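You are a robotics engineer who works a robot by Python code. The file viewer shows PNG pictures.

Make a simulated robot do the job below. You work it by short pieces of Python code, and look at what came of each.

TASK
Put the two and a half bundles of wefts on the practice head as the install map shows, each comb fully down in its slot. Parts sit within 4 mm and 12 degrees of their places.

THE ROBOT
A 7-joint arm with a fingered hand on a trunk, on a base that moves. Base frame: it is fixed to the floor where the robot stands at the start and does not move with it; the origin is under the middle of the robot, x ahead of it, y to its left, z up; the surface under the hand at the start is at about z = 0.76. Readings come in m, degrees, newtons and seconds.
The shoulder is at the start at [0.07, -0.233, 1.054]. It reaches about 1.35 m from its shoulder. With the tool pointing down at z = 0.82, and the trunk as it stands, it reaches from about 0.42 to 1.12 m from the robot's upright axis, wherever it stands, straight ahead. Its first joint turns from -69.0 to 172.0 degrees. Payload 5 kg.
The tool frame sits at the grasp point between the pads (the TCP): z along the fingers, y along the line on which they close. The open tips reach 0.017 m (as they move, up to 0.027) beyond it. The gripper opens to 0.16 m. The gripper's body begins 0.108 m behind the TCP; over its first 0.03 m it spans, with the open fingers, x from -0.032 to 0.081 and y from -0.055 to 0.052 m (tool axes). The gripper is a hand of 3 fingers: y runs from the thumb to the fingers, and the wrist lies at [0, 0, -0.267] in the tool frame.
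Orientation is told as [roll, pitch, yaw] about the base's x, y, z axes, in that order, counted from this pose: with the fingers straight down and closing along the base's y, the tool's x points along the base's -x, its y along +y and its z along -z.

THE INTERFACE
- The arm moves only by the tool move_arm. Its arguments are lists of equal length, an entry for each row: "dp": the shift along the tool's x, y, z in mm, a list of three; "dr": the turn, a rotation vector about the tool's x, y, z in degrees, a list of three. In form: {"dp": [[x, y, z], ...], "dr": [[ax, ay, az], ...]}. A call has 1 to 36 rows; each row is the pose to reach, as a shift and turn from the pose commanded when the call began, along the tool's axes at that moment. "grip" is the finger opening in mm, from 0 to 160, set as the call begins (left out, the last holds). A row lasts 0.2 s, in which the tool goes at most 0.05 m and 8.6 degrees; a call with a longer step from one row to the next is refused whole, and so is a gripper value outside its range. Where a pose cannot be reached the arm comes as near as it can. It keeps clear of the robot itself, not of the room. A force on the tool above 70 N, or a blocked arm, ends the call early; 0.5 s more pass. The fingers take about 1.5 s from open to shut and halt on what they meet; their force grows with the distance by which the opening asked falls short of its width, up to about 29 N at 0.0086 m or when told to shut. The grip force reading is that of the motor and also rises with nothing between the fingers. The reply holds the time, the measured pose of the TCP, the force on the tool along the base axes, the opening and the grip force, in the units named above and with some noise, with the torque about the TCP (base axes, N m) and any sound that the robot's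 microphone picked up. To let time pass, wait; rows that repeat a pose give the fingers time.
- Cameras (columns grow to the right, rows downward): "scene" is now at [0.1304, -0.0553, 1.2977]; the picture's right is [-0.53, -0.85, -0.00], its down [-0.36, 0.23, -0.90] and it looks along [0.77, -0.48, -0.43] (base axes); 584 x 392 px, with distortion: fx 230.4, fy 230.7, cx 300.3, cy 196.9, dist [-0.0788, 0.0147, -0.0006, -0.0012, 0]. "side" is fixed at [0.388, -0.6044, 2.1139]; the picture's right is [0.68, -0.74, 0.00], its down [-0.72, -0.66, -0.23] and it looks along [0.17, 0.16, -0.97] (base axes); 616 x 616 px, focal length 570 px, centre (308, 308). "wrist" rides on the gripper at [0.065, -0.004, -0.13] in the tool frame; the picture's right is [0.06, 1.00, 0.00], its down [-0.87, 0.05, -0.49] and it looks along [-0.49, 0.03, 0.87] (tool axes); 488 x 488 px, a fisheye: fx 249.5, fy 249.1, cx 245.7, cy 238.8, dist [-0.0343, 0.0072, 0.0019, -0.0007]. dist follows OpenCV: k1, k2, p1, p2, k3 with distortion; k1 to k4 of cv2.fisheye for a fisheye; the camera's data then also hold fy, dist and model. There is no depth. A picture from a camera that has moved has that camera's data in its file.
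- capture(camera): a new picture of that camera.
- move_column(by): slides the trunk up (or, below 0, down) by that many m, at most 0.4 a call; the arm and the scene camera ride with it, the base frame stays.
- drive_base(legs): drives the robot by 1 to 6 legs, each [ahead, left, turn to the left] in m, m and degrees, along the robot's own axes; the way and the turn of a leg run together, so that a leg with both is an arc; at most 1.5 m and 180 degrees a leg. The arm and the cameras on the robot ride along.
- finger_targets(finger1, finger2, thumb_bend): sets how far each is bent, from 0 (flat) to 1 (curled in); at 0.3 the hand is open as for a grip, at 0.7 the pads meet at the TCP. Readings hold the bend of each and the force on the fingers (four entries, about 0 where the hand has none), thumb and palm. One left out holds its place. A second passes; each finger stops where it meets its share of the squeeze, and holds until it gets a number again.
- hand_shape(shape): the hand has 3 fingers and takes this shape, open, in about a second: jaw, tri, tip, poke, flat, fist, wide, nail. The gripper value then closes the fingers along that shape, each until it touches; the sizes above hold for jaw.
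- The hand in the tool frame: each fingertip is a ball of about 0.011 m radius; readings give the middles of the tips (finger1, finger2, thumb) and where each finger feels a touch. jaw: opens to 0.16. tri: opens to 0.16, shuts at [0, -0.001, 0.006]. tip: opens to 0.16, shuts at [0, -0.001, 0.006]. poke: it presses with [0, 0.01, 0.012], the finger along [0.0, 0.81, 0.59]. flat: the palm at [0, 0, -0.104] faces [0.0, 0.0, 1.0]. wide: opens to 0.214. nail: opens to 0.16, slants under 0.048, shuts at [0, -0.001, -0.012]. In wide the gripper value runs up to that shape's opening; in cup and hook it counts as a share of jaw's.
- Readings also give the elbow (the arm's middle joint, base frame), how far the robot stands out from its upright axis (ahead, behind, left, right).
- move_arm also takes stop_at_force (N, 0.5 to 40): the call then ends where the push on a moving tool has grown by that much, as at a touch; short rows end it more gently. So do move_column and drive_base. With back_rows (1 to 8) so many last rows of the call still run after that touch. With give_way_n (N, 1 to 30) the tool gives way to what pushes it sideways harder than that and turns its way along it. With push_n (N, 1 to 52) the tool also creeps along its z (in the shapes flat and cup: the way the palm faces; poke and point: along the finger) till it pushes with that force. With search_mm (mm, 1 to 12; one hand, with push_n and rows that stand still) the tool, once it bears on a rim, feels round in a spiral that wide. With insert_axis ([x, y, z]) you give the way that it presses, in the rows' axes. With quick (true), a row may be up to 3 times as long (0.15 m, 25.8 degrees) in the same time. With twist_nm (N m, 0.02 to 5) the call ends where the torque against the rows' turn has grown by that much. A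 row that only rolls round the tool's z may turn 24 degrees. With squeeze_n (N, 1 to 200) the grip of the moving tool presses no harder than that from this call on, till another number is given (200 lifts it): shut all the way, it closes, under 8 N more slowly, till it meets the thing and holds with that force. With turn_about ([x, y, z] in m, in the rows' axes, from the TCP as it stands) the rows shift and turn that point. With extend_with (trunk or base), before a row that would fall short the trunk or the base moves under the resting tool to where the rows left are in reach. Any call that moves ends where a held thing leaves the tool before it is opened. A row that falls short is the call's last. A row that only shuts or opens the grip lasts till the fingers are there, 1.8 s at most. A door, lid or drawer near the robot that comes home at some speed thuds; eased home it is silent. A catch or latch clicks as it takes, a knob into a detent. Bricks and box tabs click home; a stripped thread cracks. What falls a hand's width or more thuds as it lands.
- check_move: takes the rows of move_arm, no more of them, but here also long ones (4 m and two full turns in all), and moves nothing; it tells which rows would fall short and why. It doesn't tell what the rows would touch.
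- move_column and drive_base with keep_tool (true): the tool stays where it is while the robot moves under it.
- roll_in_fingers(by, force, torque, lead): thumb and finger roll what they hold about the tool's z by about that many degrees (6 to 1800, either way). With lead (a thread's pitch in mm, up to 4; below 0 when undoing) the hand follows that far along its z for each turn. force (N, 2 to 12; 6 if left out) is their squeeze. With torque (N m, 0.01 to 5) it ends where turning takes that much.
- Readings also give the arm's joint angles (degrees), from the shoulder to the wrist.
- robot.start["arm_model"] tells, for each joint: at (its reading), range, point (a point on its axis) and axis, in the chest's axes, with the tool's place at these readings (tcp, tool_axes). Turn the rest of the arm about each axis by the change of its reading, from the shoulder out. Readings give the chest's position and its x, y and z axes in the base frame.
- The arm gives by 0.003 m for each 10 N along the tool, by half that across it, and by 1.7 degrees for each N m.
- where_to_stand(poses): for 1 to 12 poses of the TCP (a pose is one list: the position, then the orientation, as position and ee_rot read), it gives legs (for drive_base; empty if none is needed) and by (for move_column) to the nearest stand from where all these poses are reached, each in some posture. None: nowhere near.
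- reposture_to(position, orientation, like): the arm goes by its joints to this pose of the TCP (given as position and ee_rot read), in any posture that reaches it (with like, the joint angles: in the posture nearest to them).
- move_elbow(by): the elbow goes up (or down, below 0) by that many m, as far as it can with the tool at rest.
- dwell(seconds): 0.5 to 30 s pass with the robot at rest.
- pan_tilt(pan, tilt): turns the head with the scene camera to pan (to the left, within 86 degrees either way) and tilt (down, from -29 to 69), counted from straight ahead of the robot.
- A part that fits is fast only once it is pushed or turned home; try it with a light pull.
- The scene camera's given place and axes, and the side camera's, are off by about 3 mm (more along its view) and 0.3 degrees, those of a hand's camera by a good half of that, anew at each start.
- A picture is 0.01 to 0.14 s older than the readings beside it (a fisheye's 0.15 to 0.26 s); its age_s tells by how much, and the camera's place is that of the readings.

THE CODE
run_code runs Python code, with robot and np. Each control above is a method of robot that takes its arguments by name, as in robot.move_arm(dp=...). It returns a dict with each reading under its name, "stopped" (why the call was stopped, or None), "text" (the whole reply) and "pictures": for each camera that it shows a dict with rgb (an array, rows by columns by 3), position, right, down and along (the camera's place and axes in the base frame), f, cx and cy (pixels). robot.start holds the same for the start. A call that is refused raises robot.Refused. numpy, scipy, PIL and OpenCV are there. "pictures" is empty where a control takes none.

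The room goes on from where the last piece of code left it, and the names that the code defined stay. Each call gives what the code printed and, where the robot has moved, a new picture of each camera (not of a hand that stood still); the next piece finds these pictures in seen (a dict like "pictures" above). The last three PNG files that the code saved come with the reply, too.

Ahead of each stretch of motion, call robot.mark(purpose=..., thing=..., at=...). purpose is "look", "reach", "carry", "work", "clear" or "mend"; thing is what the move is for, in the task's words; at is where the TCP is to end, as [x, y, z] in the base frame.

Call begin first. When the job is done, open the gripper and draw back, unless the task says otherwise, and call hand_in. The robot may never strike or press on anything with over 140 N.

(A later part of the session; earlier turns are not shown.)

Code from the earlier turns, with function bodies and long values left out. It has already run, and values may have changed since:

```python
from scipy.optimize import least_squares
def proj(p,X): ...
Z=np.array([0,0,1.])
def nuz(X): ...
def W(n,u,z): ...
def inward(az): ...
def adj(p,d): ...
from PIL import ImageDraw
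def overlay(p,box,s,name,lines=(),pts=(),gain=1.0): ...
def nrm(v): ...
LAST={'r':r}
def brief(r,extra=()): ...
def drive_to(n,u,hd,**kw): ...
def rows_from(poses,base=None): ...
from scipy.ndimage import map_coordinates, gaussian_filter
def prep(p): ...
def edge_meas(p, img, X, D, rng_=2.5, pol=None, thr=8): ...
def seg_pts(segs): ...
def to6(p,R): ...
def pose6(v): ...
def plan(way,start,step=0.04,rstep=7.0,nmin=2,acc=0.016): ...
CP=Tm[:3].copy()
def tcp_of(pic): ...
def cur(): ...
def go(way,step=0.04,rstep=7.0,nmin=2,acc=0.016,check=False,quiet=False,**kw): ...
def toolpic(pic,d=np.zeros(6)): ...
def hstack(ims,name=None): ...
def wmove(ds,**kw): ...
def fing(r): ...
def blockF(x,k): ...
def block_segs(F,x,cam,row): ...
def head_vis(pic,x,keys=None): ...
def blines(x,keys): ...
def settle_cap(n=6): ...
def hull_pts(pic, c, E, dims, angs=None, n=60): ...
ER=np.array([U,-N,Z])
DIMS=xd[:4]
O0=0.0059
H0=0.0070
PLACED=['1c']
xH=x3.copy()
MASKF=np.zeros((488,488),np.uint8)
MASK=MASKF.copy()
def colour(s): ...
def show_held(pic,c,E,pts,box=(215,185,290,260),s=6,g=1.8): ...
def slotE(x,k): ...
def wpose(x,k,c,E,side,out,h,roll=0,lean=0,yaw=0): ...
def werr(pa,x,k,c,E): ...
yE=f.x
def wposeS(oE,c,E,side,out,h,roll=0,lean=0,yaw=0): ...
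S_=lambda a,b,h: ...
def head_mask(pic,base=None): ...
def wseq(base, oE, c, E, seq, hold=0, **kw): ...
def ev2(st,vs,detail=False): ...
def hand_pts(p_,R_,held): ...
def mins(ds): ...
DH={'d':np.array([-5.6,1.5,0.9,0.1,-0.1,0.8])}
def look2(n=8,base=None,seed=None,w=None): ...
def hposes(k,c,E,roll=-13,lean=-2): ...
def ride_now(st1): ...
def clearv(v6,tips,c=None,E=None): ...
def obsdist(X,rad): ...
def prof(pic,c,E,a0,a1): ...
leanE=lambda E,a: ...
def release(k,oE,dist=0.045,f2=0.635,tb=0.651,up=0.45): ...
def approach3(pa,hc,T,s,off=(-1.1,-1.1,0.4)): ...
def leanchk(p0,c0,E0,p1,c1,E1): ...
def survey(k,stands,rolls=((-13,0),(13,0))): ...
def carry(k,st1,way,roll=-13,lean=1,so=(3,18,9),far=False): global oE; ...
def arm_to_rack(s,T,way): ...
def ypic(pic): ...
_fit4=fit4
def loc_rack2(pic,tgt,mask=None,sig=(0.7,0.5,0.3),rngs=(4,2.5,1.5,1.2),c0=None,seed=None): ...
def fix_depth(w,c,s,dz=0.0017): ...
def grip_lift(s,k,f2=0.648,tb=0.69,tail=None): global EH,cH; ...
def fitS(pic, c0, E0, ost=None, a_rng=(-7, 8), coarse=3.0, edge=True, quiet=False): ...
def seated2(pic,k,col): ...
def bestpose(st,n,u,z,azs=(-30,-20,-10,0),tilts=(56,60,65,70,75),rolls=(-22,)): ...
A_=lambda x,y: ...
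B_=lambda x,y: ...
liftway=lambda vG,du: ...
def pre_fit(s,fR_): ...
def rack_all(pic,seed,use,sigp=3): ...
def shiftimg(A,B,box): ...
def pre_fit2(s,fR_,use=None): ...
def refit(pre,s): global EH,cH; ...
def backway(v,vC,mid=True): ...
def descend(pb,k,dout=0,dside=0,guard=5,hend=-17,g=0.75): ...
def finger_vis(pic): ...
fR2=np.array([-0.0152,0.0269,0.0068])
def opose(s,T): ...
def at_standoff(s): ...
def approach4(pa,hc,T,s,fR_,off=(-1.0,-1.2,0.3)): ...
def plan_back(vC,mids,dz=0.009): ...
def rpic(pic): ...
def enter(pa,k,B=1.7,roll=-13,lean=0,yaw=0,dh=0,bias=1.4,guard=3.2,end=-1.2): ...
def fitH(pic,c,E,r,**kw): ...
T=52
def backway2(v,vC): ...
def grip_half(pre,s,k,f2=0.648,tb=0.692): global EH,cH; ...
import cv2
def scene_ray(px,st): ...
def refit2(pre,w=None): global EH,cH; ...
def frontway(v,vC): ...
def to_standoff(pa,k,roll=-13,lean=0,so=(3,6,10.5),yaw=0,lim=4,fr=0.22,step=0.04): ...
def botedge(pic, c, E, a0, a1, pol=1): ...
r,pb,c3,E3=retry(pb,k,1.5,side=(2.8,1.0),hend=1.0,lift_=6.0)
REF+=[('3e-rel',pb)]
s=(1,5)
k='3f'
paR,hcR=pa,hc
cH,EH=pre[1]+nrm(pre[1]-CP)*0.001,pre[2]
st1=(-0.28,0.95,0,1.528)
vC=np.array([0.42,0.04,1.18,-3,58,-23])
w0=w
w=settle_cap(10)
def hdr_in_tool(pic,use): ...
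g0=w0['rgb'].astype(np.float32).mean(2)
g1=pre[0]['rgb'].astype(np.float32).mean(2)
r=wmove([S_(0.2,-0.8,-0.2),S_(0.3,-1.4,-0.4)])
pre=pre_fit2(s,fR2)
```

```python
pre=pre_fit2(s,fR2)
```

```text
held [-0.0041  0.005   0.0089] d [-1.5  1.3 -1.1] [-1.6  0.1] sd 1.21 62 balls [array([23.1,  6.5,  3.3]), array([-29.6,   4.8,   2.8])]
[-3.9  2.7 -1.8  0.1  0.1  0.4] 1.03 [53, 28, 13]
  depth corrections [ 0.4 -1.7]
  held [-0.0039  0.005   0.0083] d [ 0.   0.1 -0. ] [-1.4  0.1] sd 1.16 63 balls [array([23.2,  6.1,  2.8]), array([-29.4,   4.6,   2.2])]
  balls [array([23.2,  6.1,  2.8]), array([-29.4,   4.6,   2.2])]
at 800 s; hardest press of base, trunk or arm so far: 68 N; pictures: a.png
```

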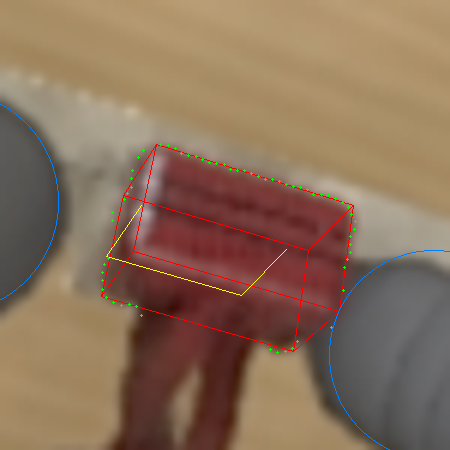

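```python
pre=(pre[0],pre[1]+nrm(pre[1]-CP)*0.001,pre[2],pre[3])
r=grip_half(pre,s,k,f2=0.650,tb=0.696)
w=refit2(pre)
```

```text
{'finger forces': [0.0, 13.9, 0.1, 0.1, 9.4, 0.1], 'fingertips': [[0.0158, 0.115, -0.007], [-0.0146, 0.0233, 0.0066], [0.0, -0.0134, 0.0036]]}
  F nuz [-1.   0.3 -0.4] mean [-0.6  0.8  0.9] [0.1, 0.63, 0.68]
t 802.4 nuz [ 0.5934 -0.0528  1.0533] F [-0.2, 0.1, -1.1] w 0.1164 ff 5.3 q [-5.8, 38.8, 16.1, 112.1, -32.6, -60.1, 136.4] stop None
    {'finger forces': [0.1, 5.3, 0.0, 0.0, 4.7, 0.1], 'fingertips': [[0.0158, 0.115, -0.007], [-0.0149, 0.0248, 0.0069], [0.0001, -0.0158, 0.0045]]}
  F nuz [-0.2 -0.  -1.1]
    {'finger forces': [0.0, 9.5, 0.0, 0.1, 8.6, 0.1], 'fingertips': [[0.0158, 0.115, -0.007], [-0.0147, 0.0245, 0.0078], [-0.0002, -0.0142, 0.0044]]}
  stitch fit [-0.005   0.0064  0.0091] [0.   0.25 0.4 ] contrast -27.0
  held [-0.0045  0.0065  0.0093] d [-0.  -0.4  0.3] [-0.3  0. ] sd 0.92 40 balls [array([19.1,  5.9,  2.7]), array([-22.2,   4.9,   5.7])]
  held [-0.0045  0.0065  0.0093] d [-0.  0.  0.] [-0.  0.] sd 0.95 41 balls [array([19.2,  5.9,  2.7]), array([-22.2,   4.8,   5.7])]
at 804 s; hardest press of base, trunk or arm so far: 68 N; pictures: scene, wrist, side, a.png, b.png
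```

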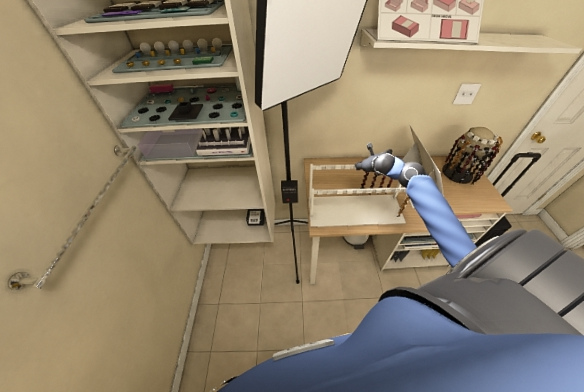

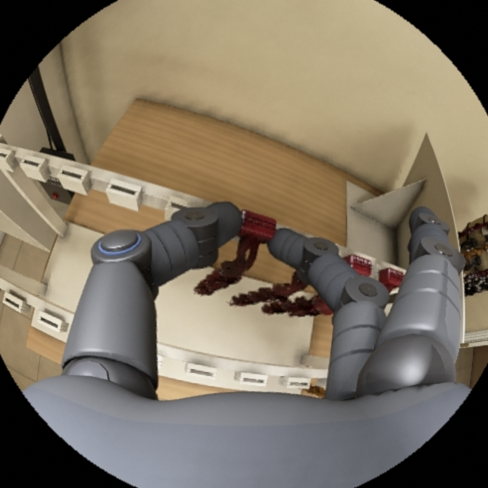

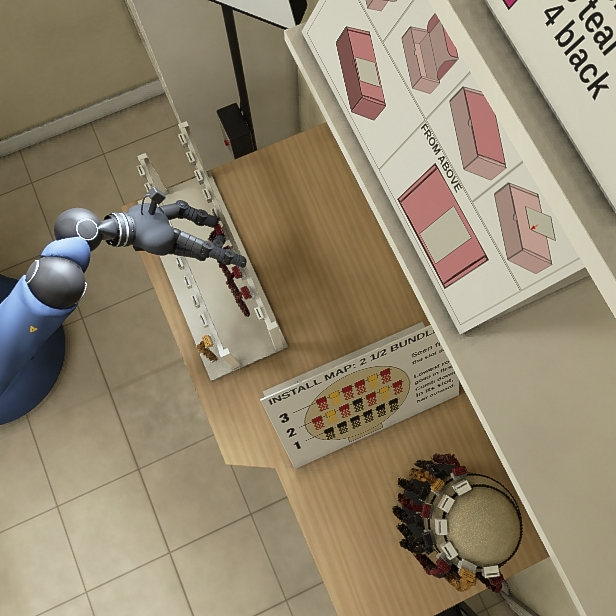

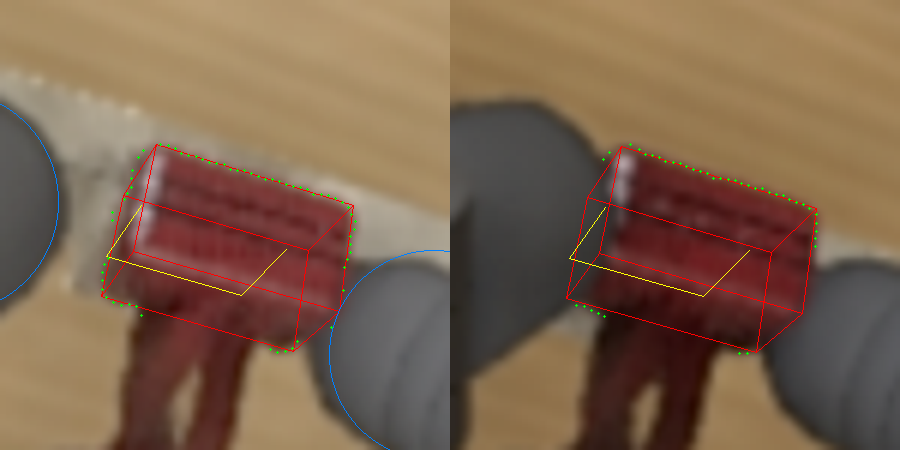

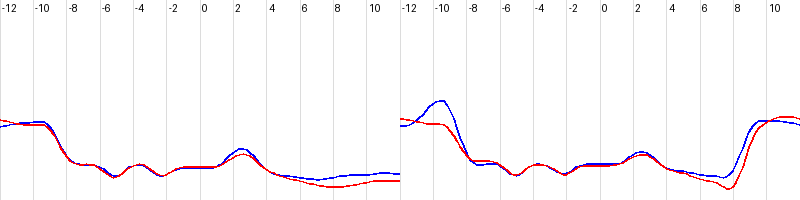

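```python
r=go(backway2(to6(*cur()),vC),check=True,step=0.045,acc=0.013); fing(r)
assert r['stopped'] is None and min(r['finger forces'][1],r['finger forces'][4])>4
oE=slotE(xH,k)
assert ride_now(st1)>0.03
r=drive_to(*st1[:3]); fing(r)
w=refit2(pre)
```

```text
t 807.0 nuz [0.4203 0.0386 1.1832] F [-0.3, 0.0, 0.2] w 0.115 ff 9.9 q [-26.7, 37.6, 45.8, 134.8, -56.8, -52.9, 153.4] stop None
   rows 12 err [ 1.1 -1.3  2.6 -0.2 -0.1 -0.3]
    {'finger forces': [0.0, 9.3, 0.1, 0.1, 9.4, 0.1], 'fingertips': [[0.0158, 0.115, -0.007], [-0.0147, 0.0245, 0.0078], [-0.0002, -0.0142, 0.0044]]}
  ride arm (real elbow) {}
t 816.9 nuz [0.4922 1.3677 1.1833] F [0.2, 0.5, -0.1] w 0.115 ff 9.7 q [-26.7, 37.7, 45.8, 134.9, -57.0, -52.9, 153.6] stop None
stand [-0.28   0.953 -0.3    1.529]
    {'finger forces': [0.0, 9.4, 0.1, 0.1, 9.4, 0.0], 'fingertips': [[0.0158, 0.115, -0.007], [-0.0147, 0.0245, 0.0078], [-0.0002, -0.0142, 0.0044]]}
  stitch fit [-0.005   0.0064  0.0091] [0.   0.25 0.  ] contrast -32.6
  held [-0.0044  0.0065  0.0094] d [-0.1 -0.6  0.3] [1.2 0. ] sd 0.71 39 balls [array([19.3,  5.8,  2.9]), array([-22.1,   5.4,   5.5])]
  held [-0.0044  0.0065  0.0094] d [-0.  0.  0.] [-0.  0.] sd 0.73 39 balls [array([19.3,  5.8,  2.8]), array([-22.1,   5.3,   5.5])]
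at 817 s; hardest press of base, trunk or arm so far: 68 N; pictures: scene, wrist, side, a.png, b.png
```

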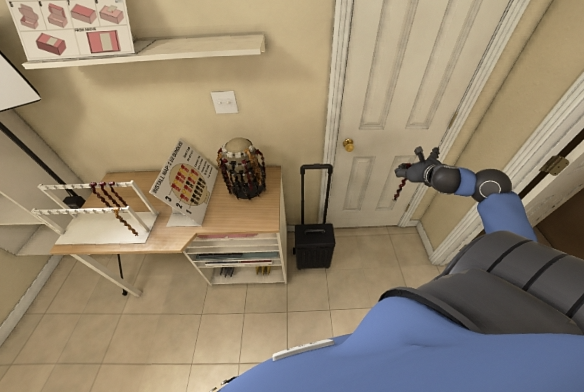

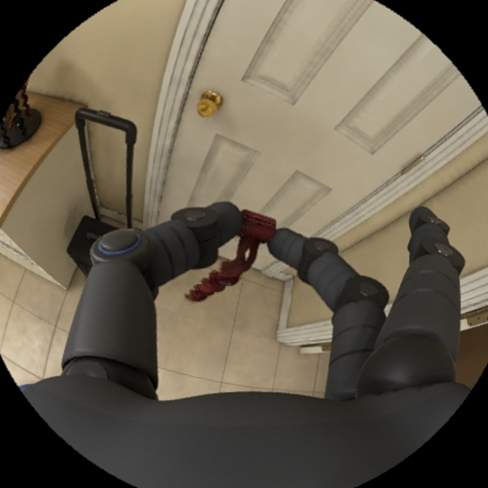

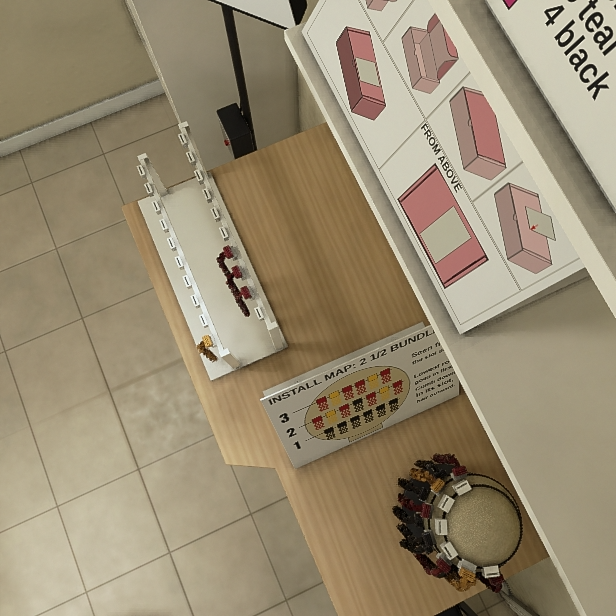

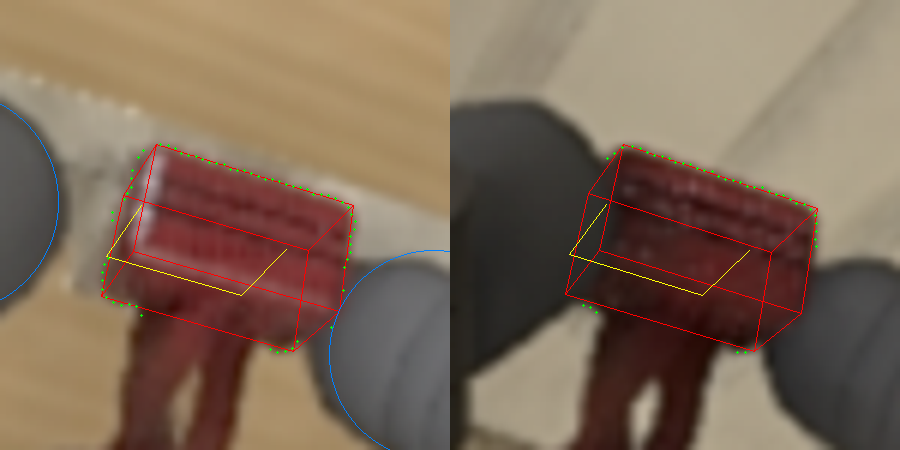

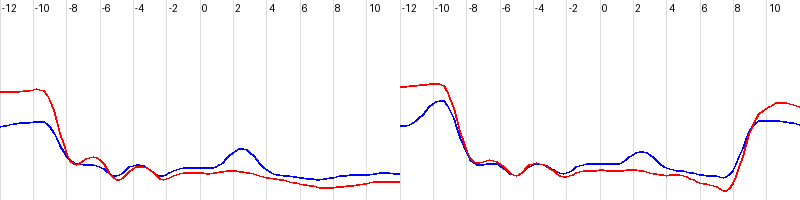

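```python
def edgeoff(pic,c,E):
    cs,Es=fitS(pic,c,E,coarse=1.3,edge=False,quiet=True); o=[]
    for a0,a1 in [(-8.5,-6.5),(6.5,8.5)]:
        ts,v=botedge(pic,cs,Es,a0,a1); g=v[:,1] if colour(s)=='R' else v[:,2]; gd=np.gradient(gaussian_filter(g,3)); gd[np.abs(ts)>2]=0; j=gd.argmax(); o.append((round(float(ts[j]),2),round(float(gd[j]*10))))
    return o
p_,R_=tcp_of(paR); print('rack',edgeoff(paR,R_.T@(hcR-p_),ER@R_),'pre',edgeoff(*pre[:3]),'held',edgeoff(w,cH,EH))
DH['d']=np.array([-0.5,-1.5,-1,0.1,-0.5,0.7]); pa=adj(w,DH['d'])
vS=wpose(xH,k,cH,EH,1,8,13,-13,0); vM=wpose(xH,k,cH,EH,-10,110,35,-12,0,-8)
P_=plan([vM,vS],to6(*tcp_of(pa)),0.045); print(min(clearv(v,LAST['r']['fingertips'],cH,EH) for v in P_), mins([obsdist(*hand_pts(*pose6(v),True)) for v in P_]),len(P_))
dp,dr=rows_from([pose6(v) for v in P_],tcp_of(pa)); c_=robot.check_move(dp=dp,dr=dr); print(c_['text'][:100])
assert 'would fall short' not in c_
r=robot.move_arm(dp=dp,dr=dr); LAST['r']=r; brief(r); fing(r)
pa=look2(); print(werr(pa,xH,k,cH,EH)); print(edgeoff(pa,cH,EH))
c,E,pts=_fit4(pa,cH,EH,r,sw=0.3,sdepth=0.15); print(werr(pa,xH,k,c,E))
hstack([show_held(pa,cH,EH,pts), overlay(pa,(140,90,320,270),3,None,blines(xH,head_vis(pa,xH)) ,gain=1.3)]).save('a.png')
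```

```text
rack [(-0.4, 44), (-0.3, 54)] pre [(-0.6, 37), (-0.2, 51)] held [(-0.2, 62), (-0.1, 63)]
(np.float64(16.7), 'T:h3e') {'head': -10} 19
every row is in reach
fingertips at the last pose, as now bent (base frame): [[0.499, -1.045, 1.17],
t 821.7 nuz [0.7759 0.757  1.1021] F [0.0, -0.1, -0.7] w 0.1149 ff 9.1 q [39.6, 27.8, -18.5, 80.0, -57.8, -29.0, 102.4] stop None
    {'finger forces': [0.0, 9.2, 0.0, 0.0, 9.3, 0.1], 'fingertips': [[0.0158, 0.115, -0.007], [-0.0146, 0.0241, 0.0084], [-0.0002, -0.0142, 0.0044]]}
  head [-0.7  0.9 -0.8  0.2 -0.6  0.6] step [-0.2  2.4  0.2] 0.63 17 18
[  8.   10.8   6.8 -13.1   0.2  -0.2]
[(0.0, 35), (0.1, 51)]
  held [-0.0048  0.0061  0.0092] d [-0.3  0.5 -0.2] [1.8 0. ] sd 0.97 37 balls [array([19.3,  4.3,  3. ]), array([-21.7,   5.4,   5.5])]
[  7.6  11.1   6.5 -12.3   0.8  -1.8]
at 822 s; hardest press of base, trunk or arm so far: 68 N; pictures: scene, wrist, side, a.png
```

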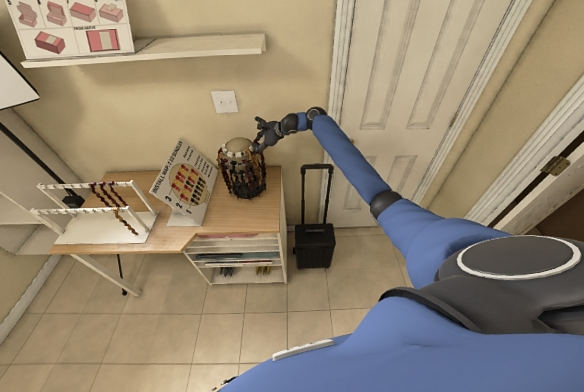

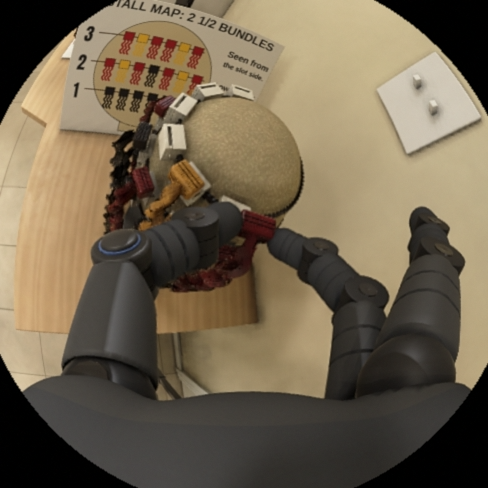

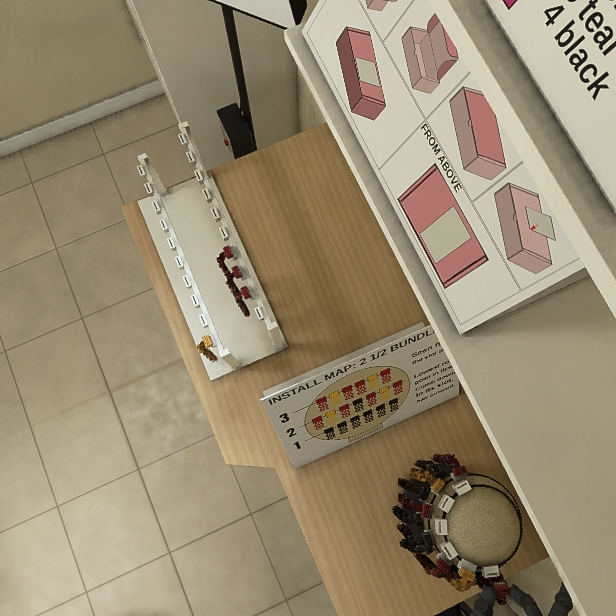

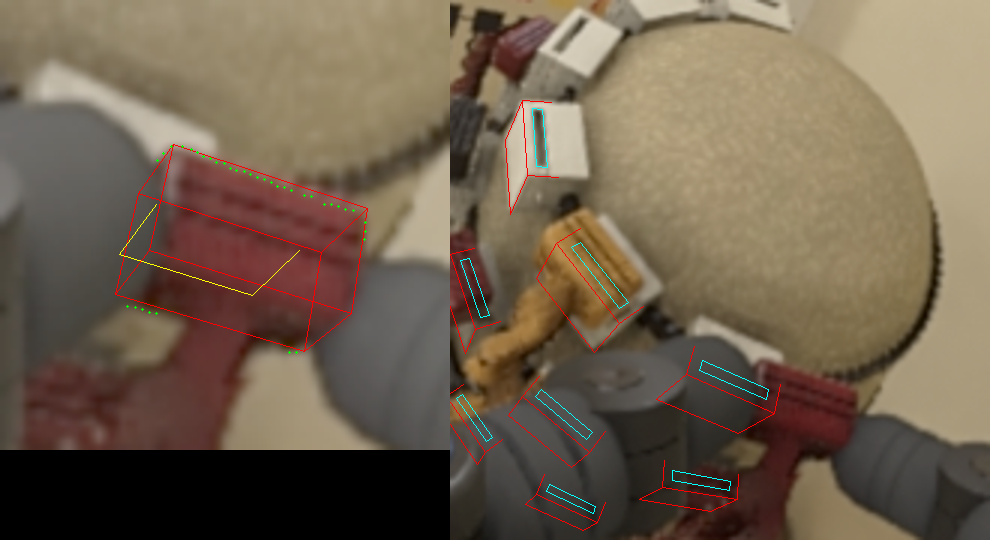

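```python
def toplines(keys,back=0.015):
    L=[]
    for k_ in keys:
        F,_=blockF(xH,k_); w_,o=xH[12:14]; q=[F(-w_/2,o,0),F(w_/2,o,0),F(w_/2,-back,0),F(-w_/2,-back,0)]; L+=[(q[i],q[(i+1)%4]) for i in range(4)]
        sl,sw=xH[15:17]; q=[F(-sl/2,-sw/2,0),F(sl/2,-sw/2,0),F(sl/2,sw/2,0),F(-sl/2,sw/2,0)]; L+=[(q[i],q[(i+1)%4],(0,255,255)) for i in range(4)]
    return L
R3=['3a','3b','3c','3d','3e','3f']
hstack([overlay(REF[2][1],(170,70,330,220),4,None,toplines(R3),gain=1.0),overlay(pa,(150,75,310,225),4,None,toplines(R3),gain=1.0)]).save('a.png')
```

```text
at 822 s; hardest press of base, trunk or arm so far: 68 N; pictures: a.png
```

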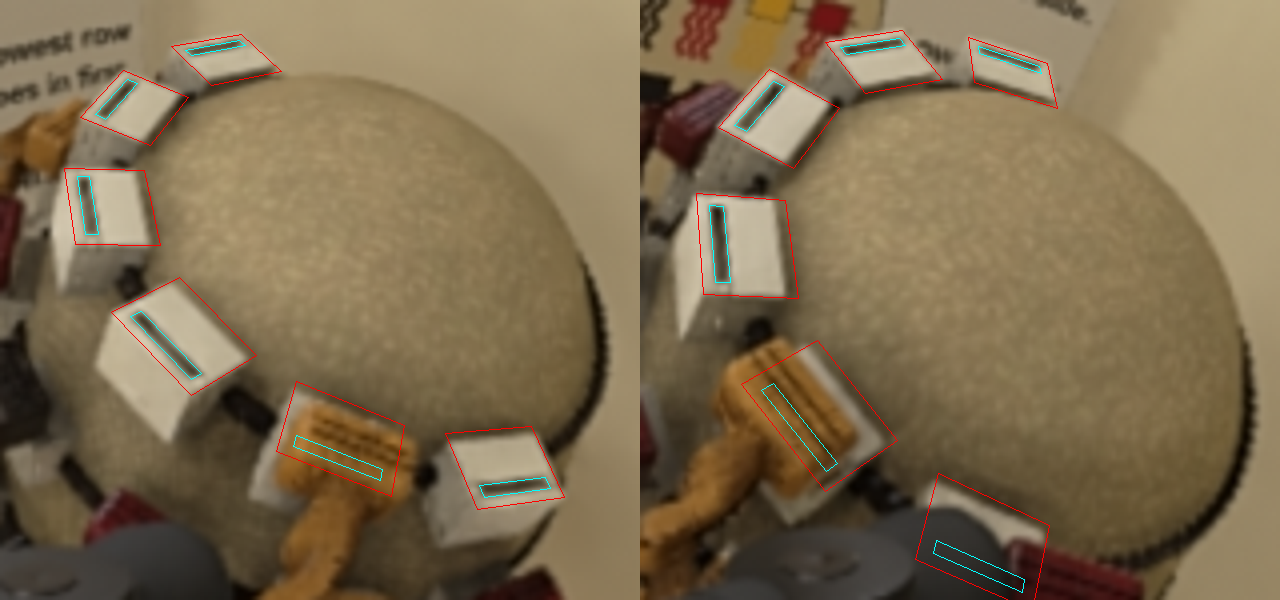

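```python
from scipy.ndimage import binary_dilation, binary_opening
G3={'back':0.0137,'e':np.array([yE[0],yE[1],yE[2],0,0.])}
def ell(e=None):
    e=G3['e'] if e is None else e; return W(xH[0]+e[3],xH[1]+e[4],e[2]),np.array([e[0],e[0],e[1]])
def hidden(cam,X,marg=0.0015):
    c,S=ell(); S=S+marg; o=(cam-c)/S; d=(X-cam)/S; t=np.clip(-(d@o)/(d*d).sum(1),0,0.985); return np.linalg.norm(o+t[:,None]*d,axis=1)<1
def sil(cam,ph,e=None):
    c,S=ell(e); o=(cam-c)/S; n=nrm(o); a=nrm(np.cross(n,Z)); b=np.cross(a,n); d2=o@o; r_=np.sqrt(1-1/d2)
    X=c+(o/d2+r_*(np.cos(ph)[:,None]*a+np.sin(ph)[:,None]*b))*S; D=nrm((-np.sin(ph)[:,None]*a+np.cos(ph)[:,None]*b)*S); return X,D
def tight_mask(pic,held):
    rgb=gaussian_filter(pic['rgb'].astype(float),(0.7,0.7,0)); grey=(rgb[...,0]-rgb[...,2])<0.10*rgb.mean(2)+2
    big=(MASK>0)|(MASKF>0); m=(binary_dilation(binary_opening(grey&binary_dilation(big,iterations=4),iterations=2),iterations=3)).astype(np.uint8)
    m[236:,:]|=big[236:,:].astype(np.uint8)
    def hull(P,rp): 
        t=np.zeros_like(m); cv2.fillConvexPoly(t,cv2.convexHull(np.clip(P,-500,1000).round().astype(np.int32)),1); k_=int(np.ceil(rp+2.2)); return cv2.dilate(t,cv2.getStructuringElement(cv2.MORPH_ELLIPSE,(2*k_+1,2*k_+1)))
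    if held is not None:
        m|=hull(*hull_pts(toolpic(pic),held[0],held[1],DIMS)); m[225:330,170:285]=1
    return m,hull
def feats(pic,held,placed):
    cam=pic['position']; m,hull=tight_mask(pic,held); P0=list(PLACED); PLACED[:]=placed; mh=head_mask(pic,m); PLACED[:]=P0; mt=m.copy()
    for k_ in placed:
        if k_[0]=='3': o_,E_=slotE(xH,k_); mt|=hull(*hull_pts(pic,o_+np.array([0,O0,H0])@E_,E_,DIMS))
    Xs=[];Ds=[];PL=[];B=[]; w2=xH[12]/2; o=xH[13]
    def add(S,mask,bk=None):
        if not S: return
        X,D,pl=seg_pts(S); uv=proj(pic,X).round().astype(int); ok=(uv.min(1)>4)&(uv.max(1)<483); uv=uv.clip(0,487); ok&=(mask[uv[:,1],uv[:,0]]==0)&~hidden(cam,X)
        Xs.append(X[ok]); Ds.append(D[ok]); PL.append(pl[ok]); B.append(np.tile(np.zeros(3) if bk is None else bk,(ok.sum(),1)))
    for k_ in R3:
        F,az=blockF(xH,k_); b=G3['back']; d=cam-F(0,0,0)
        if d[2]<0.3*np.linalg.norm(d): continue
        add([(F(-w2*.8,-b,0),F(w2*.8,-b,0),5,0)],mt,inward(az))
        ta=d@(F(1,0,0)-F(0,0,0))
        add([(F(s_*w2,-b*.85,0),F(s_*w2,-o*1.1,0),2,0) for s_ in (-1,1) if s_*ta<w2],mt)
        if k_ not in placed: add(block_segs(F,xH,cam,'3'),mh)
    ph=np.radians(np.arange(0,360,2.5)); X,D=sil(cam,ph); uv=proj(pic,X); ui=uv.round().astype(int).clip(0,487); ok=(X[:,2]>1.070)&(mt[ui[:,1],ui[:,0]]==0)&(uv.min(1)>4)
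    mb=np.zeros_like(m)
    for k_ in R3:
        F,az=blockF(xH,k_); mb|=hull(proj(pic,[F(a,b_,h) for a in (-w2,w2) for b_ in (-G3['back'],0.013) for h in (0.014 if k_ in placed else 0,-0.019)]),0)
    ok&=mb[ui[:,1],ui[:,0]]==0
    return np.concatenate(Xs),np.concatenate(Ds),np.concatenate(PL),np.concatenate(B),ph[ok]
def fit3(pics,helds,placeds,calib=False,sig=(2.5,.3),rngs=(3,2,1.5,1.2),ws=0.9):
    n=len(pics); x=np.zeros(6*n+6); imgs=[prep(p) for p in pics]; Fs=[feats(p,h,pl) for p,h,pl in zip(pics,helds,placeds)]
    def geo(i,x):
        p=adj(pics[i],x[6*i:6*i+6]); X,D,PL,B,ph=Fs[i]; g=x[-6:]*1e-3; Xs,Dd=sil(p['position'],ph,G3['e']+g[1:]); return p,np.r_[X+B*g[0],Xs],np.r_[D,Dd],np.r_[PL,np.zeros(len(ph))],np.r_[np.full(len(X),0.4),np.full(len(ph),ws)]
    for rg in rngs:
        M=[]
        for i in range(n): p,X,D,PL,sg=geo(i,x); M.append(edge_meas(p,imgs[i],X,D,rg,PL,5))
        def res(x):
            r=[]
            for i,(uv,nn,ok) in enumerate(M): p,X,D,PL,sg=geo(i,x); r+=[(((proj(p,X)-uv)*nn).sum(1)/sg)[ok],x[6*i:6*i+3]/sig[0],x[6*i+3:6*i+6]/sig[1]]
            return np.concatenate(r+[x[-6:]/(np.array([2,1,1,1,.3,.3]) if calib else 1e-3)])
        f=least_squares(res,x,loss='soft_l1',x_scale='jac'); x=f.x
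    return x,f,M,[geo(i,x) for i in range(n)]
def showfit(g,M,box,z=4):
    p,X=g[:2]; im=overlay(p,box,z,None,[],gain=1.1); d=ImageDraw.Draw(im); uv,nn,ok=M
    for q,u_,o_ in zip(proj(p,X),uv,ok):
        q=(q+.5-box[:2])*z; u_=(u_+.5-box[:2])*z; d.ellipse([q[0]-1.5,q[1]-1.5,q[0]+1.5,q[1]+1.5],fill=(255,0,0))
        if o_: d.ellipse([u_[0]-1,u_[1]-1,u_[0]+1,u_[1]+1],fill=(0,255,0))
    return im
Pm=[a for a in PLACED if a!='3e']; hY=(np.array([-0.0029,0.007,0.0102]),E3)
pics=[REF[0][1],REF[1][1],REF[2][1],pa]; helds=[hY,hY,None,(cH,EH)]; pls=[Pm,Pm,list(PLACED),list(PLACED)]
x,f,M,gs=fit3(pics,helds,pls,calib=True); print(x[:-6].reshape(-1,6).round(1),x[-6:].round(2),np.std(f.fun),[(m[2].sum(),len(m[2])) for m in M])
hstack([showfit(gs[2],M[2],np.array((170,70,330,220))),showfit(gs[3],M[3],np.array((150,75,310,225)))]).save('a.png')
```

```text
[[ 0.1 -0.7  0.2  0.1  0.1  0.2]
 [ 0.6 -1.1  0.2  0.3  0.2  0.2]
 [ 0.4 -0.7  0.3  0.2  0.1  0.1]
 [ 0.7 -0.6  1.7 -0.1  0.4  0.1]] [-1.04  5.92 -0.41 -0.04 -0.03 -0.01] 0.5151356179291647 [(np.int64(109), 113), (np.int64(115), 117), (np.int64(119), 122), (np.int64(98), 100)]
at 822 s; hardest press of base, trunk or arm so far: 68 N; pictures: a.png
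```

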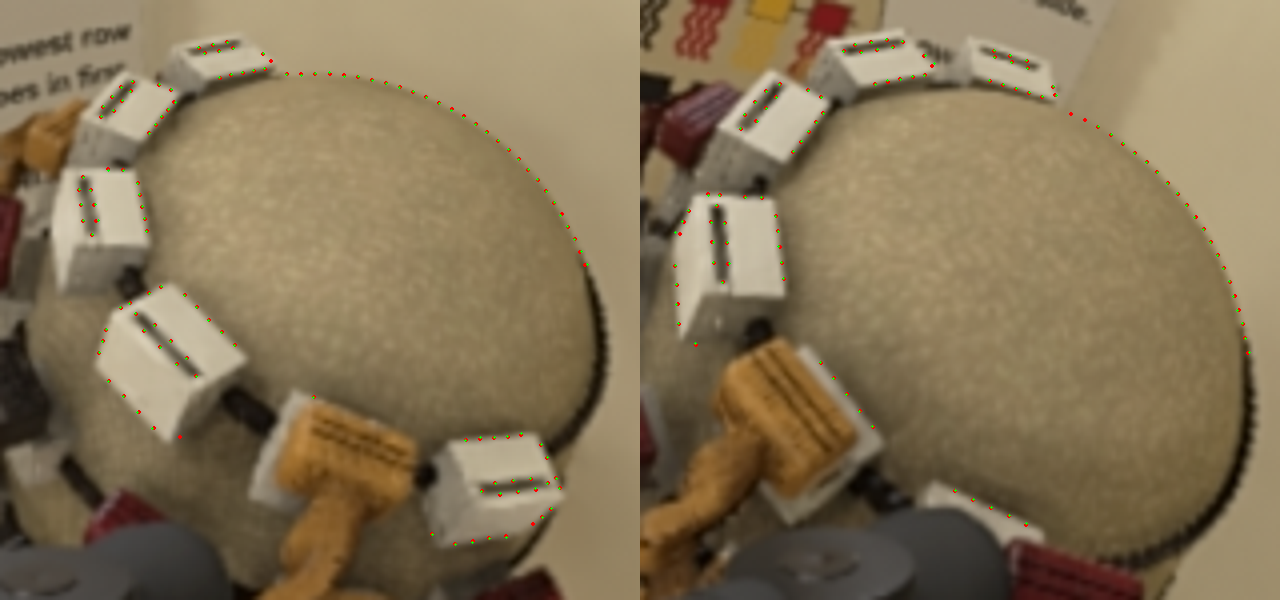

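```python
G3['back']+=x[-6]*1e-3; G3['e']=G3['e']+x[-5:]*1e-3; print(G3)
x,f,M,gs=fit3(pics,helds,pls,calib=True); print(x[:-6].reshape(-1,6).round(1),x[-6:].round(2),np.std(f.fun))
G3['back']+=x[-6]*1e-3; G3['e']=G3['e']+x[-5:]*1e-3
look2_old=look2
def look2(n=8,base=None,seed=None,w=None):
    w=w or settle_cap(n); d0=DH['d'] if seed is None else np.array(seed,float); w1=adj(w,d0); held=(cH,EH) if base is None else None
    x,f,M,g=fit3([w1],[held],[list(PLACED)],rngs=(4,2.5,1.5,1.2)); d=x[:6]
    if np.abs(d[:3]).max()>1.2 or np.std(f.fun)>0.7:
        x,f,M,g=fit3([g[0][0]],[held],[list(PLACED)],rngs=(2,1.5,1.2)); d=d+x[:6]
    a,b=M[0][2].sum(),len(M[0][2]); print('  head',(d0+d).round(1),'step',d[:3].round(1),round(np.std(f.fun),2),a,b)
    if a>0.85*b: DH['d']=d0+d
    DH['fit']=(g[0],M[0]); return g[0][0]
for (nm,p_),g_ in zip(REF[:2],gs): print(nm,werr(p_,xH,'3e',*hY),werr(g_[0],xH,'3e',*hY))
print(werr(pa,xH,k,cH,EH),werr(gs[3][0],xH,k,cH,EH))
pa=look2(10); print(werr(pa,xH,k,cH,EH))
```

```text
{'back': np.float64(0.012656478485469795), 'e': array([ 0.0922,  0.1071,  0.9875, -0.    , -0.    ])}
[[ 0.1 -0.7  0.1  0.1  0.   0.2]
 [ 0.6 -1.1  0.2  0.3  0.2  0.2]
 [ 0.5 -0.8  0.3  0.2  0.2  0.1]
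 [ 0.6 -0.6  1.7 -0.1  0.4  0.1]] [-0.01  0.5  -0.2  -0.04 -0.03 -0.02] 0.4565844419608533
3e-so [  2.9   7.2  11.3 -13.3  -4.   -0.1] [  3.1   7.1  11.3 -13.3  -4.    0.1]
3e-seat [  0.7   2.3 -14.1  -1.9  -2.9  -0.2] [  0.8   2.2 -14.2  -1.6  -3.    0. ]
[  8.   10.8   6.8 -13.1   0.2  -0.2] [  8.2  11.5   7.9 -12.9  -0.2  -0.1]
  head [ 0.2 -0.   1.4  0.  -0.1  0.8] step [ 0.9 -0.9  2.3] 0.5 94 96
[  8.4  11.7   8.2 -12.8  -0.2   0. ]
at 822 s; hardest press of base, trunk or arm so far: 68 N; pictures: none, as the robot has not moved
```

```python
EH=leanE(EH,-1.5); REF+=[('3f-far',pa)]
seq=[(7,9.5,9,-13,-1,0),(4.5,6,9.3,-13,-1,0),(3.0,3.2,8.5,-13,-1,0)]
print(min(clearv(wposeS(oE,cH,EH,*a),LAST['r']['fingertips']) for a in seq))
r,base=wseq(tcp_of(pa),oE,cH,EH,seq)
pa=look2(); print(werr(pa,xH,k,cH,EH))
showfit(*DH['fit'],np.array((150,75,330,245))).save('a.png')
```

```text
(np.float64(12.1), 'T:h3e')
t 822.6 F [ 0.34 -0.68  0.1 ]  ff 9.2 9.4 tips [[24.1, 8.4], [-14.2, 4.4]] None
  head [-0.8 -1.7  0.3 -0.1 -0.2  0.8] step [-1.  -1.7 -1.1] 0.42 88 93
[  3.    5.1   8.1 -13.2  -1.2   0.2]
at 823 s; hardest press of base, trunk or arm so far: 68 N; pictures: scene, wrist, side, a.png
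```

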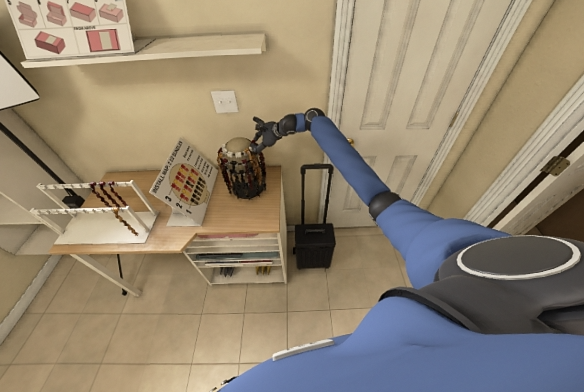

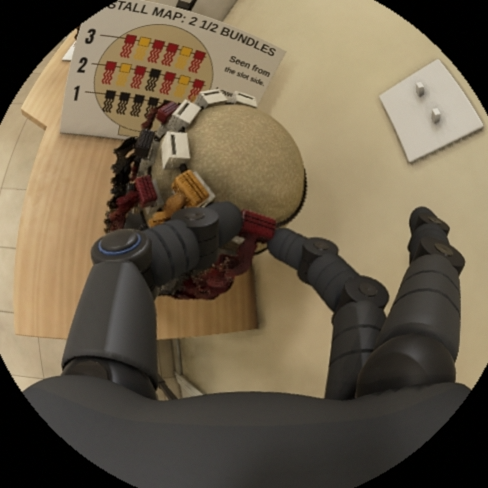

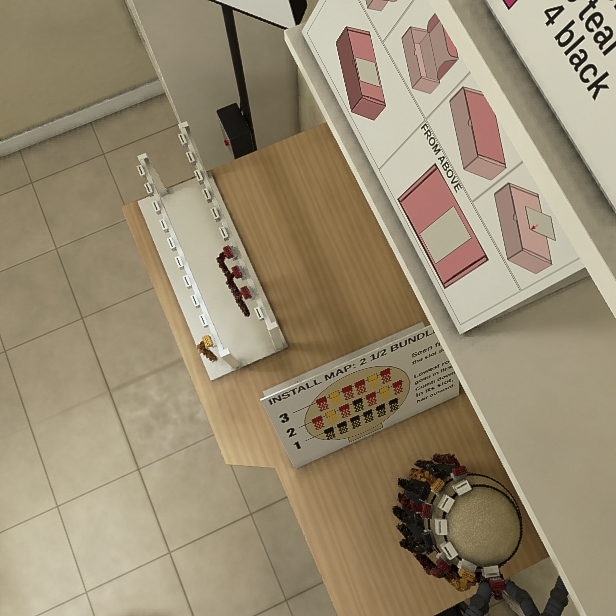

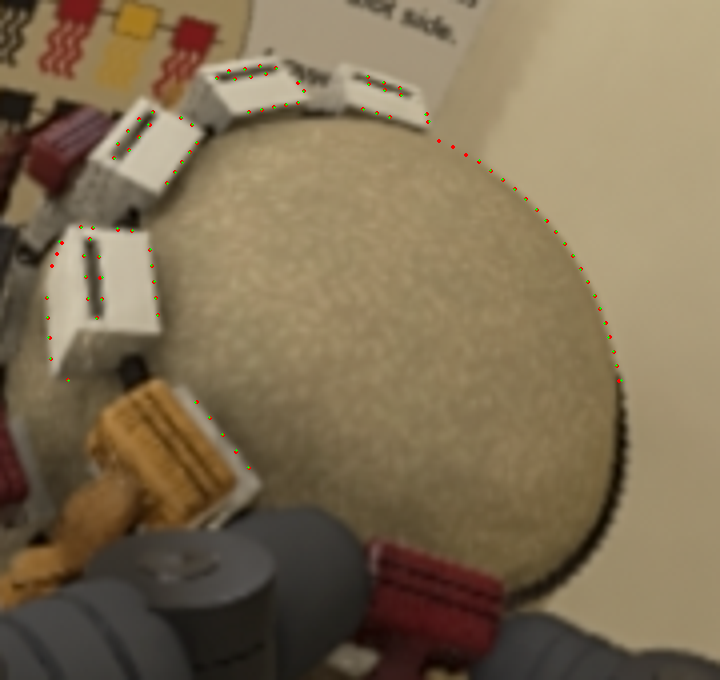

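```python
r,pb,c3,E3=enter(pa,k,B=1.4,roll=-13,lean=-1,bias=1.4,dh=-0.2)
```

```text
clear (np.float64(4.1), 'T:h3e')
t 824.9 F [0.91 0.19 0.92] mean ff 9.9 8.7 tips [[24.9, 7.6], [-14.2, 4.4]] None
  head [ 1.2  0.1  0.4 -0.2 -0.1  0.8] step [2.  1.8 0.1] 0.48 90 92
[  0.8   1.1   0.2 -13.2  -1.2  -0.3]
  stitch fit [-0.0051  0.0063  0.0091] [0.  0.8 0. ] contrast -23.6
[  0.9   1.8  -0.1 -13.2  -1.2  -0.3]
at 825 s; hardest press of base, trunk or arm so far: 68 N; pictures: scene, wrist, side, a.png
```

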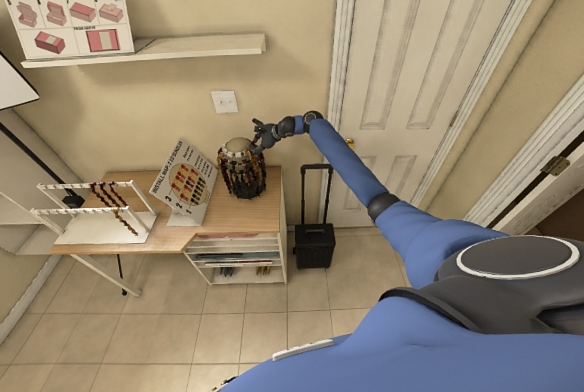

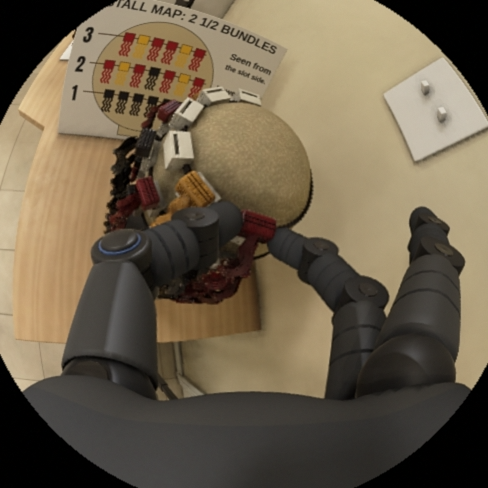

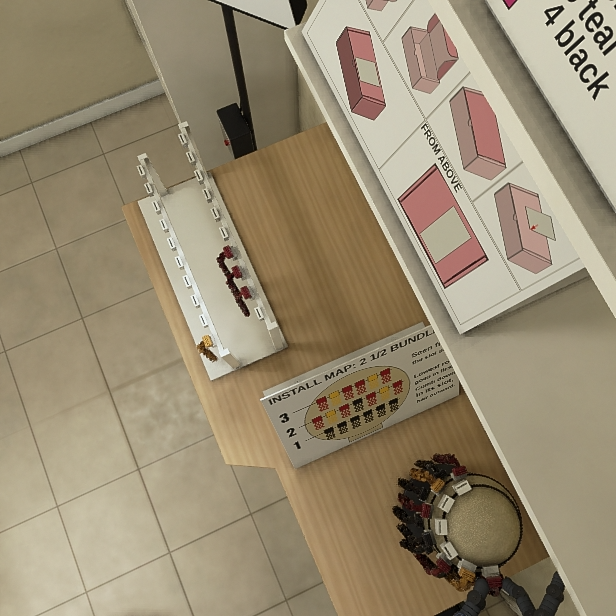

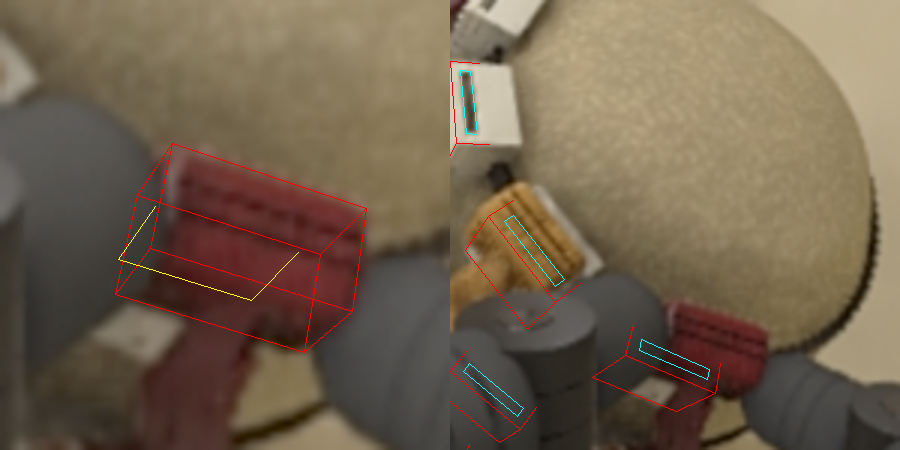

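```python
r,base,pc=descend(pb,k,dout=0.3,dside=0.5,guard=5,hend=-16.5)
```

```text
final roll, lean -2.5 -2.8
  clear (np.float64(4.7), '2:3f')
t 827.7 F [ 1.65 -0.22  2.  ]  ff 10.7 8.6 tips [[24.9, 7.6], [-12.5, 3.1]] stopped in row 12: the force on the tool changed by as much as was asked; the commanded pose now lies on the row's line, as far along as the tool got
  head [ 0.1 -0.8  0.5  0.  -0.   0.8] step [-1.2 -0.9  0. ] 0.3 85 85
[  0.4   1.9 -14.   -2.2  -3.    0.1]
at 828 s; hardest press of base, trunk or arm so far: 68 N; pictures: scene, wrist, side, a.png
```

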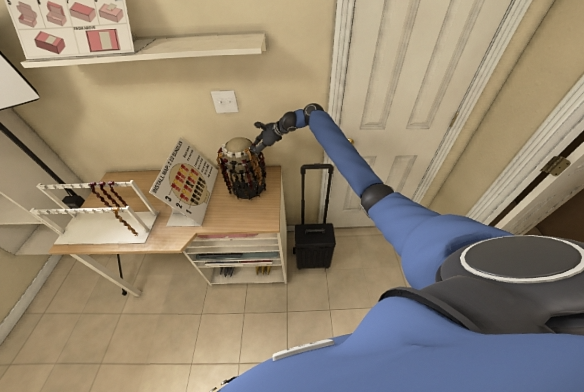

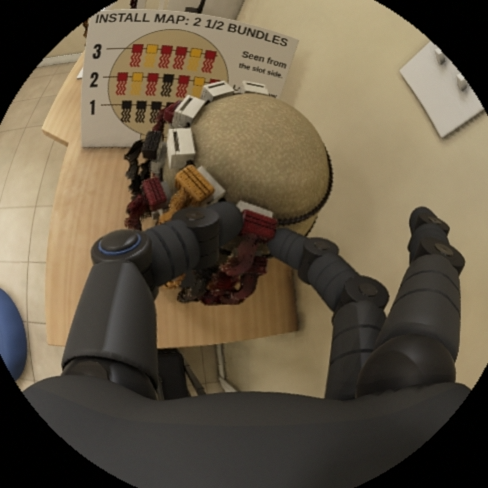

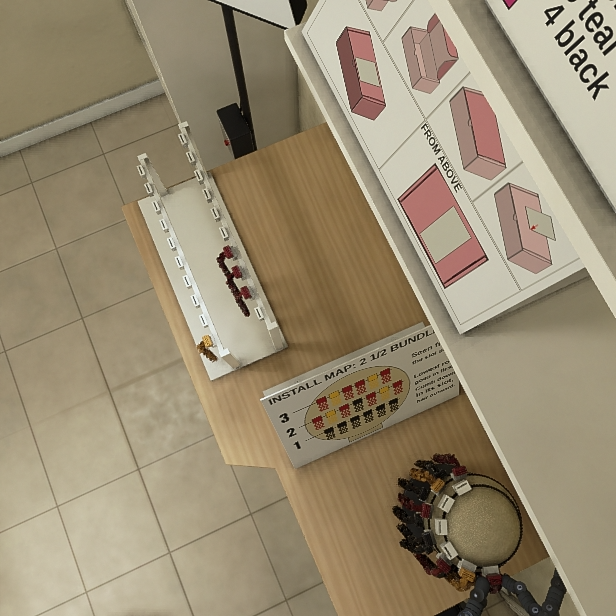

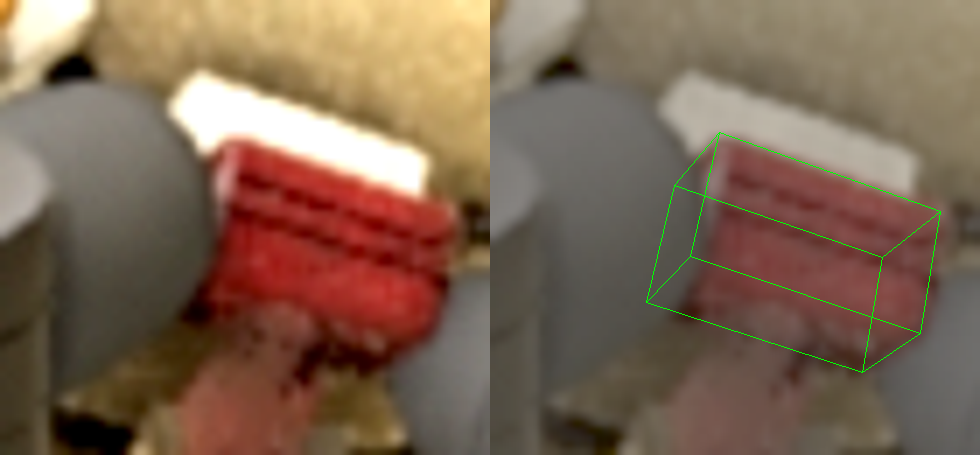

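```python
REF+=[('3f-seat',pc)]
r=release(k,oE,f2=0.624,tb=0.659); PLACED.append(k)
pb=look2(10,MASKF); im=seated2(pb,k,'R'); hstack([im,overlay(pb,(200,140,330,240),4,None,[],gain=1.3)]).save('a.png'); REF+=[('3f-rel',pb)]
for s_,k_ in [((1,6),'3d'),((1,7),'3c'),((0,9),'3b')]:
    g_,o_=opose(s_,T); hp=hposes(k_,cH,EH,-13,0); print(s_,k_)
    for st in [(-0.35,-0.1),(-0.35,-0.15),(-0.35,-0.2),(-0.35,-0.25),(-0.33,-0.3)]: print('  ',st,ev2(st+(0,1.528),[o_,g_]).round(),ev2(st+(0,1.528),hp).round())
```

```text
open [0.0, 1.0, 0.0, 0.1, 1.0, 0.0] [[-0.015, 0.0277, 0.0068], [0.0, -0.0145, 0.0055]]
t 829.7 nuz [0.7789 0.7447 1.083 ] F [-1.1, -1.3, 0.5] w 0.1215 ff 0.3 q [43.2, 25.4, -17.6, 71.8, -64.9, -26.0, 108.5] stop stopped in row 2: the held thing left the tool; the commanded pose is now the measured one
  head [-0.  -1.2  2.  -0.   0.   0.8] step [-0.1 -0.5  1.6] 0.32 84 84
  seat 3f [-1.1  0.4  2.7] 0.9 50
(1, 6) 3d
   (-0.35, -0.1) [15. 28. 27. -7. 13.] [25. 27. 32. 34. 28.]
   (-0.35, -0.15) [15. 26. 26.  1.  3.] [18. 18. 20. 24. 27.]
   (-0.35, -0.2) [14. 26. 26.  7. -5.] [-50. -50.   1.   7.  13.]
   (-0.35, -0.25) [15. 26. 26. 11. -7.] [-50. -50. -50. -50. -50.]
   (-0.33, -0.3) [15. 25. 25. 15. -0.] [-50. -50. -50. -50. -50.]
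(1, 7) 3c
   (-0.35, -0.1) [15. 26. 26.  0.  4.] [40. 48. 32. 13. -4.]
   (-0.35, -0.15) [14. 26. 26.  7. -5.] [43. 46. 35. 17. -0.]
   (-0.35, -0.2) [15. 26. 26. 11. -8.] [40. 39. 38. 20.  3.]
   (-0.35, -0.25) [16. 27. 27. 14. -2.] [33. 31. 31. 24.  7.]
   (-0.33, -0.3) [16. 26. 26. 17.  4.] [27. 26. 25. 26. 10.]
(0, 9) 3b
   (-0.35, -0.1) [ 8. 18. 18. 18. 18.] [20. 23. 24. -8. 20.]
   (-0.35, -0.15) [ 7. 19. 19. 19. 19.] [25. 28. 25. -5. 12.]
   (-0.35, -0.2) [ 7. 20. 20. 20. 20.] [21. 24. 27. -7.  5.]
   (-0.35, -0.25) [ 9. 20. 22. 22. 22.] [15. 19. 23. -1. -2.]
   (-0.33, -0.3) [ 9. 20. 23. 23. 18.] [14. 18. 21.  2. -6.]
at 830 s; hardest press of base, trunk or arm so far: 68 N; pictures: scene, wrist, side, a.png
```

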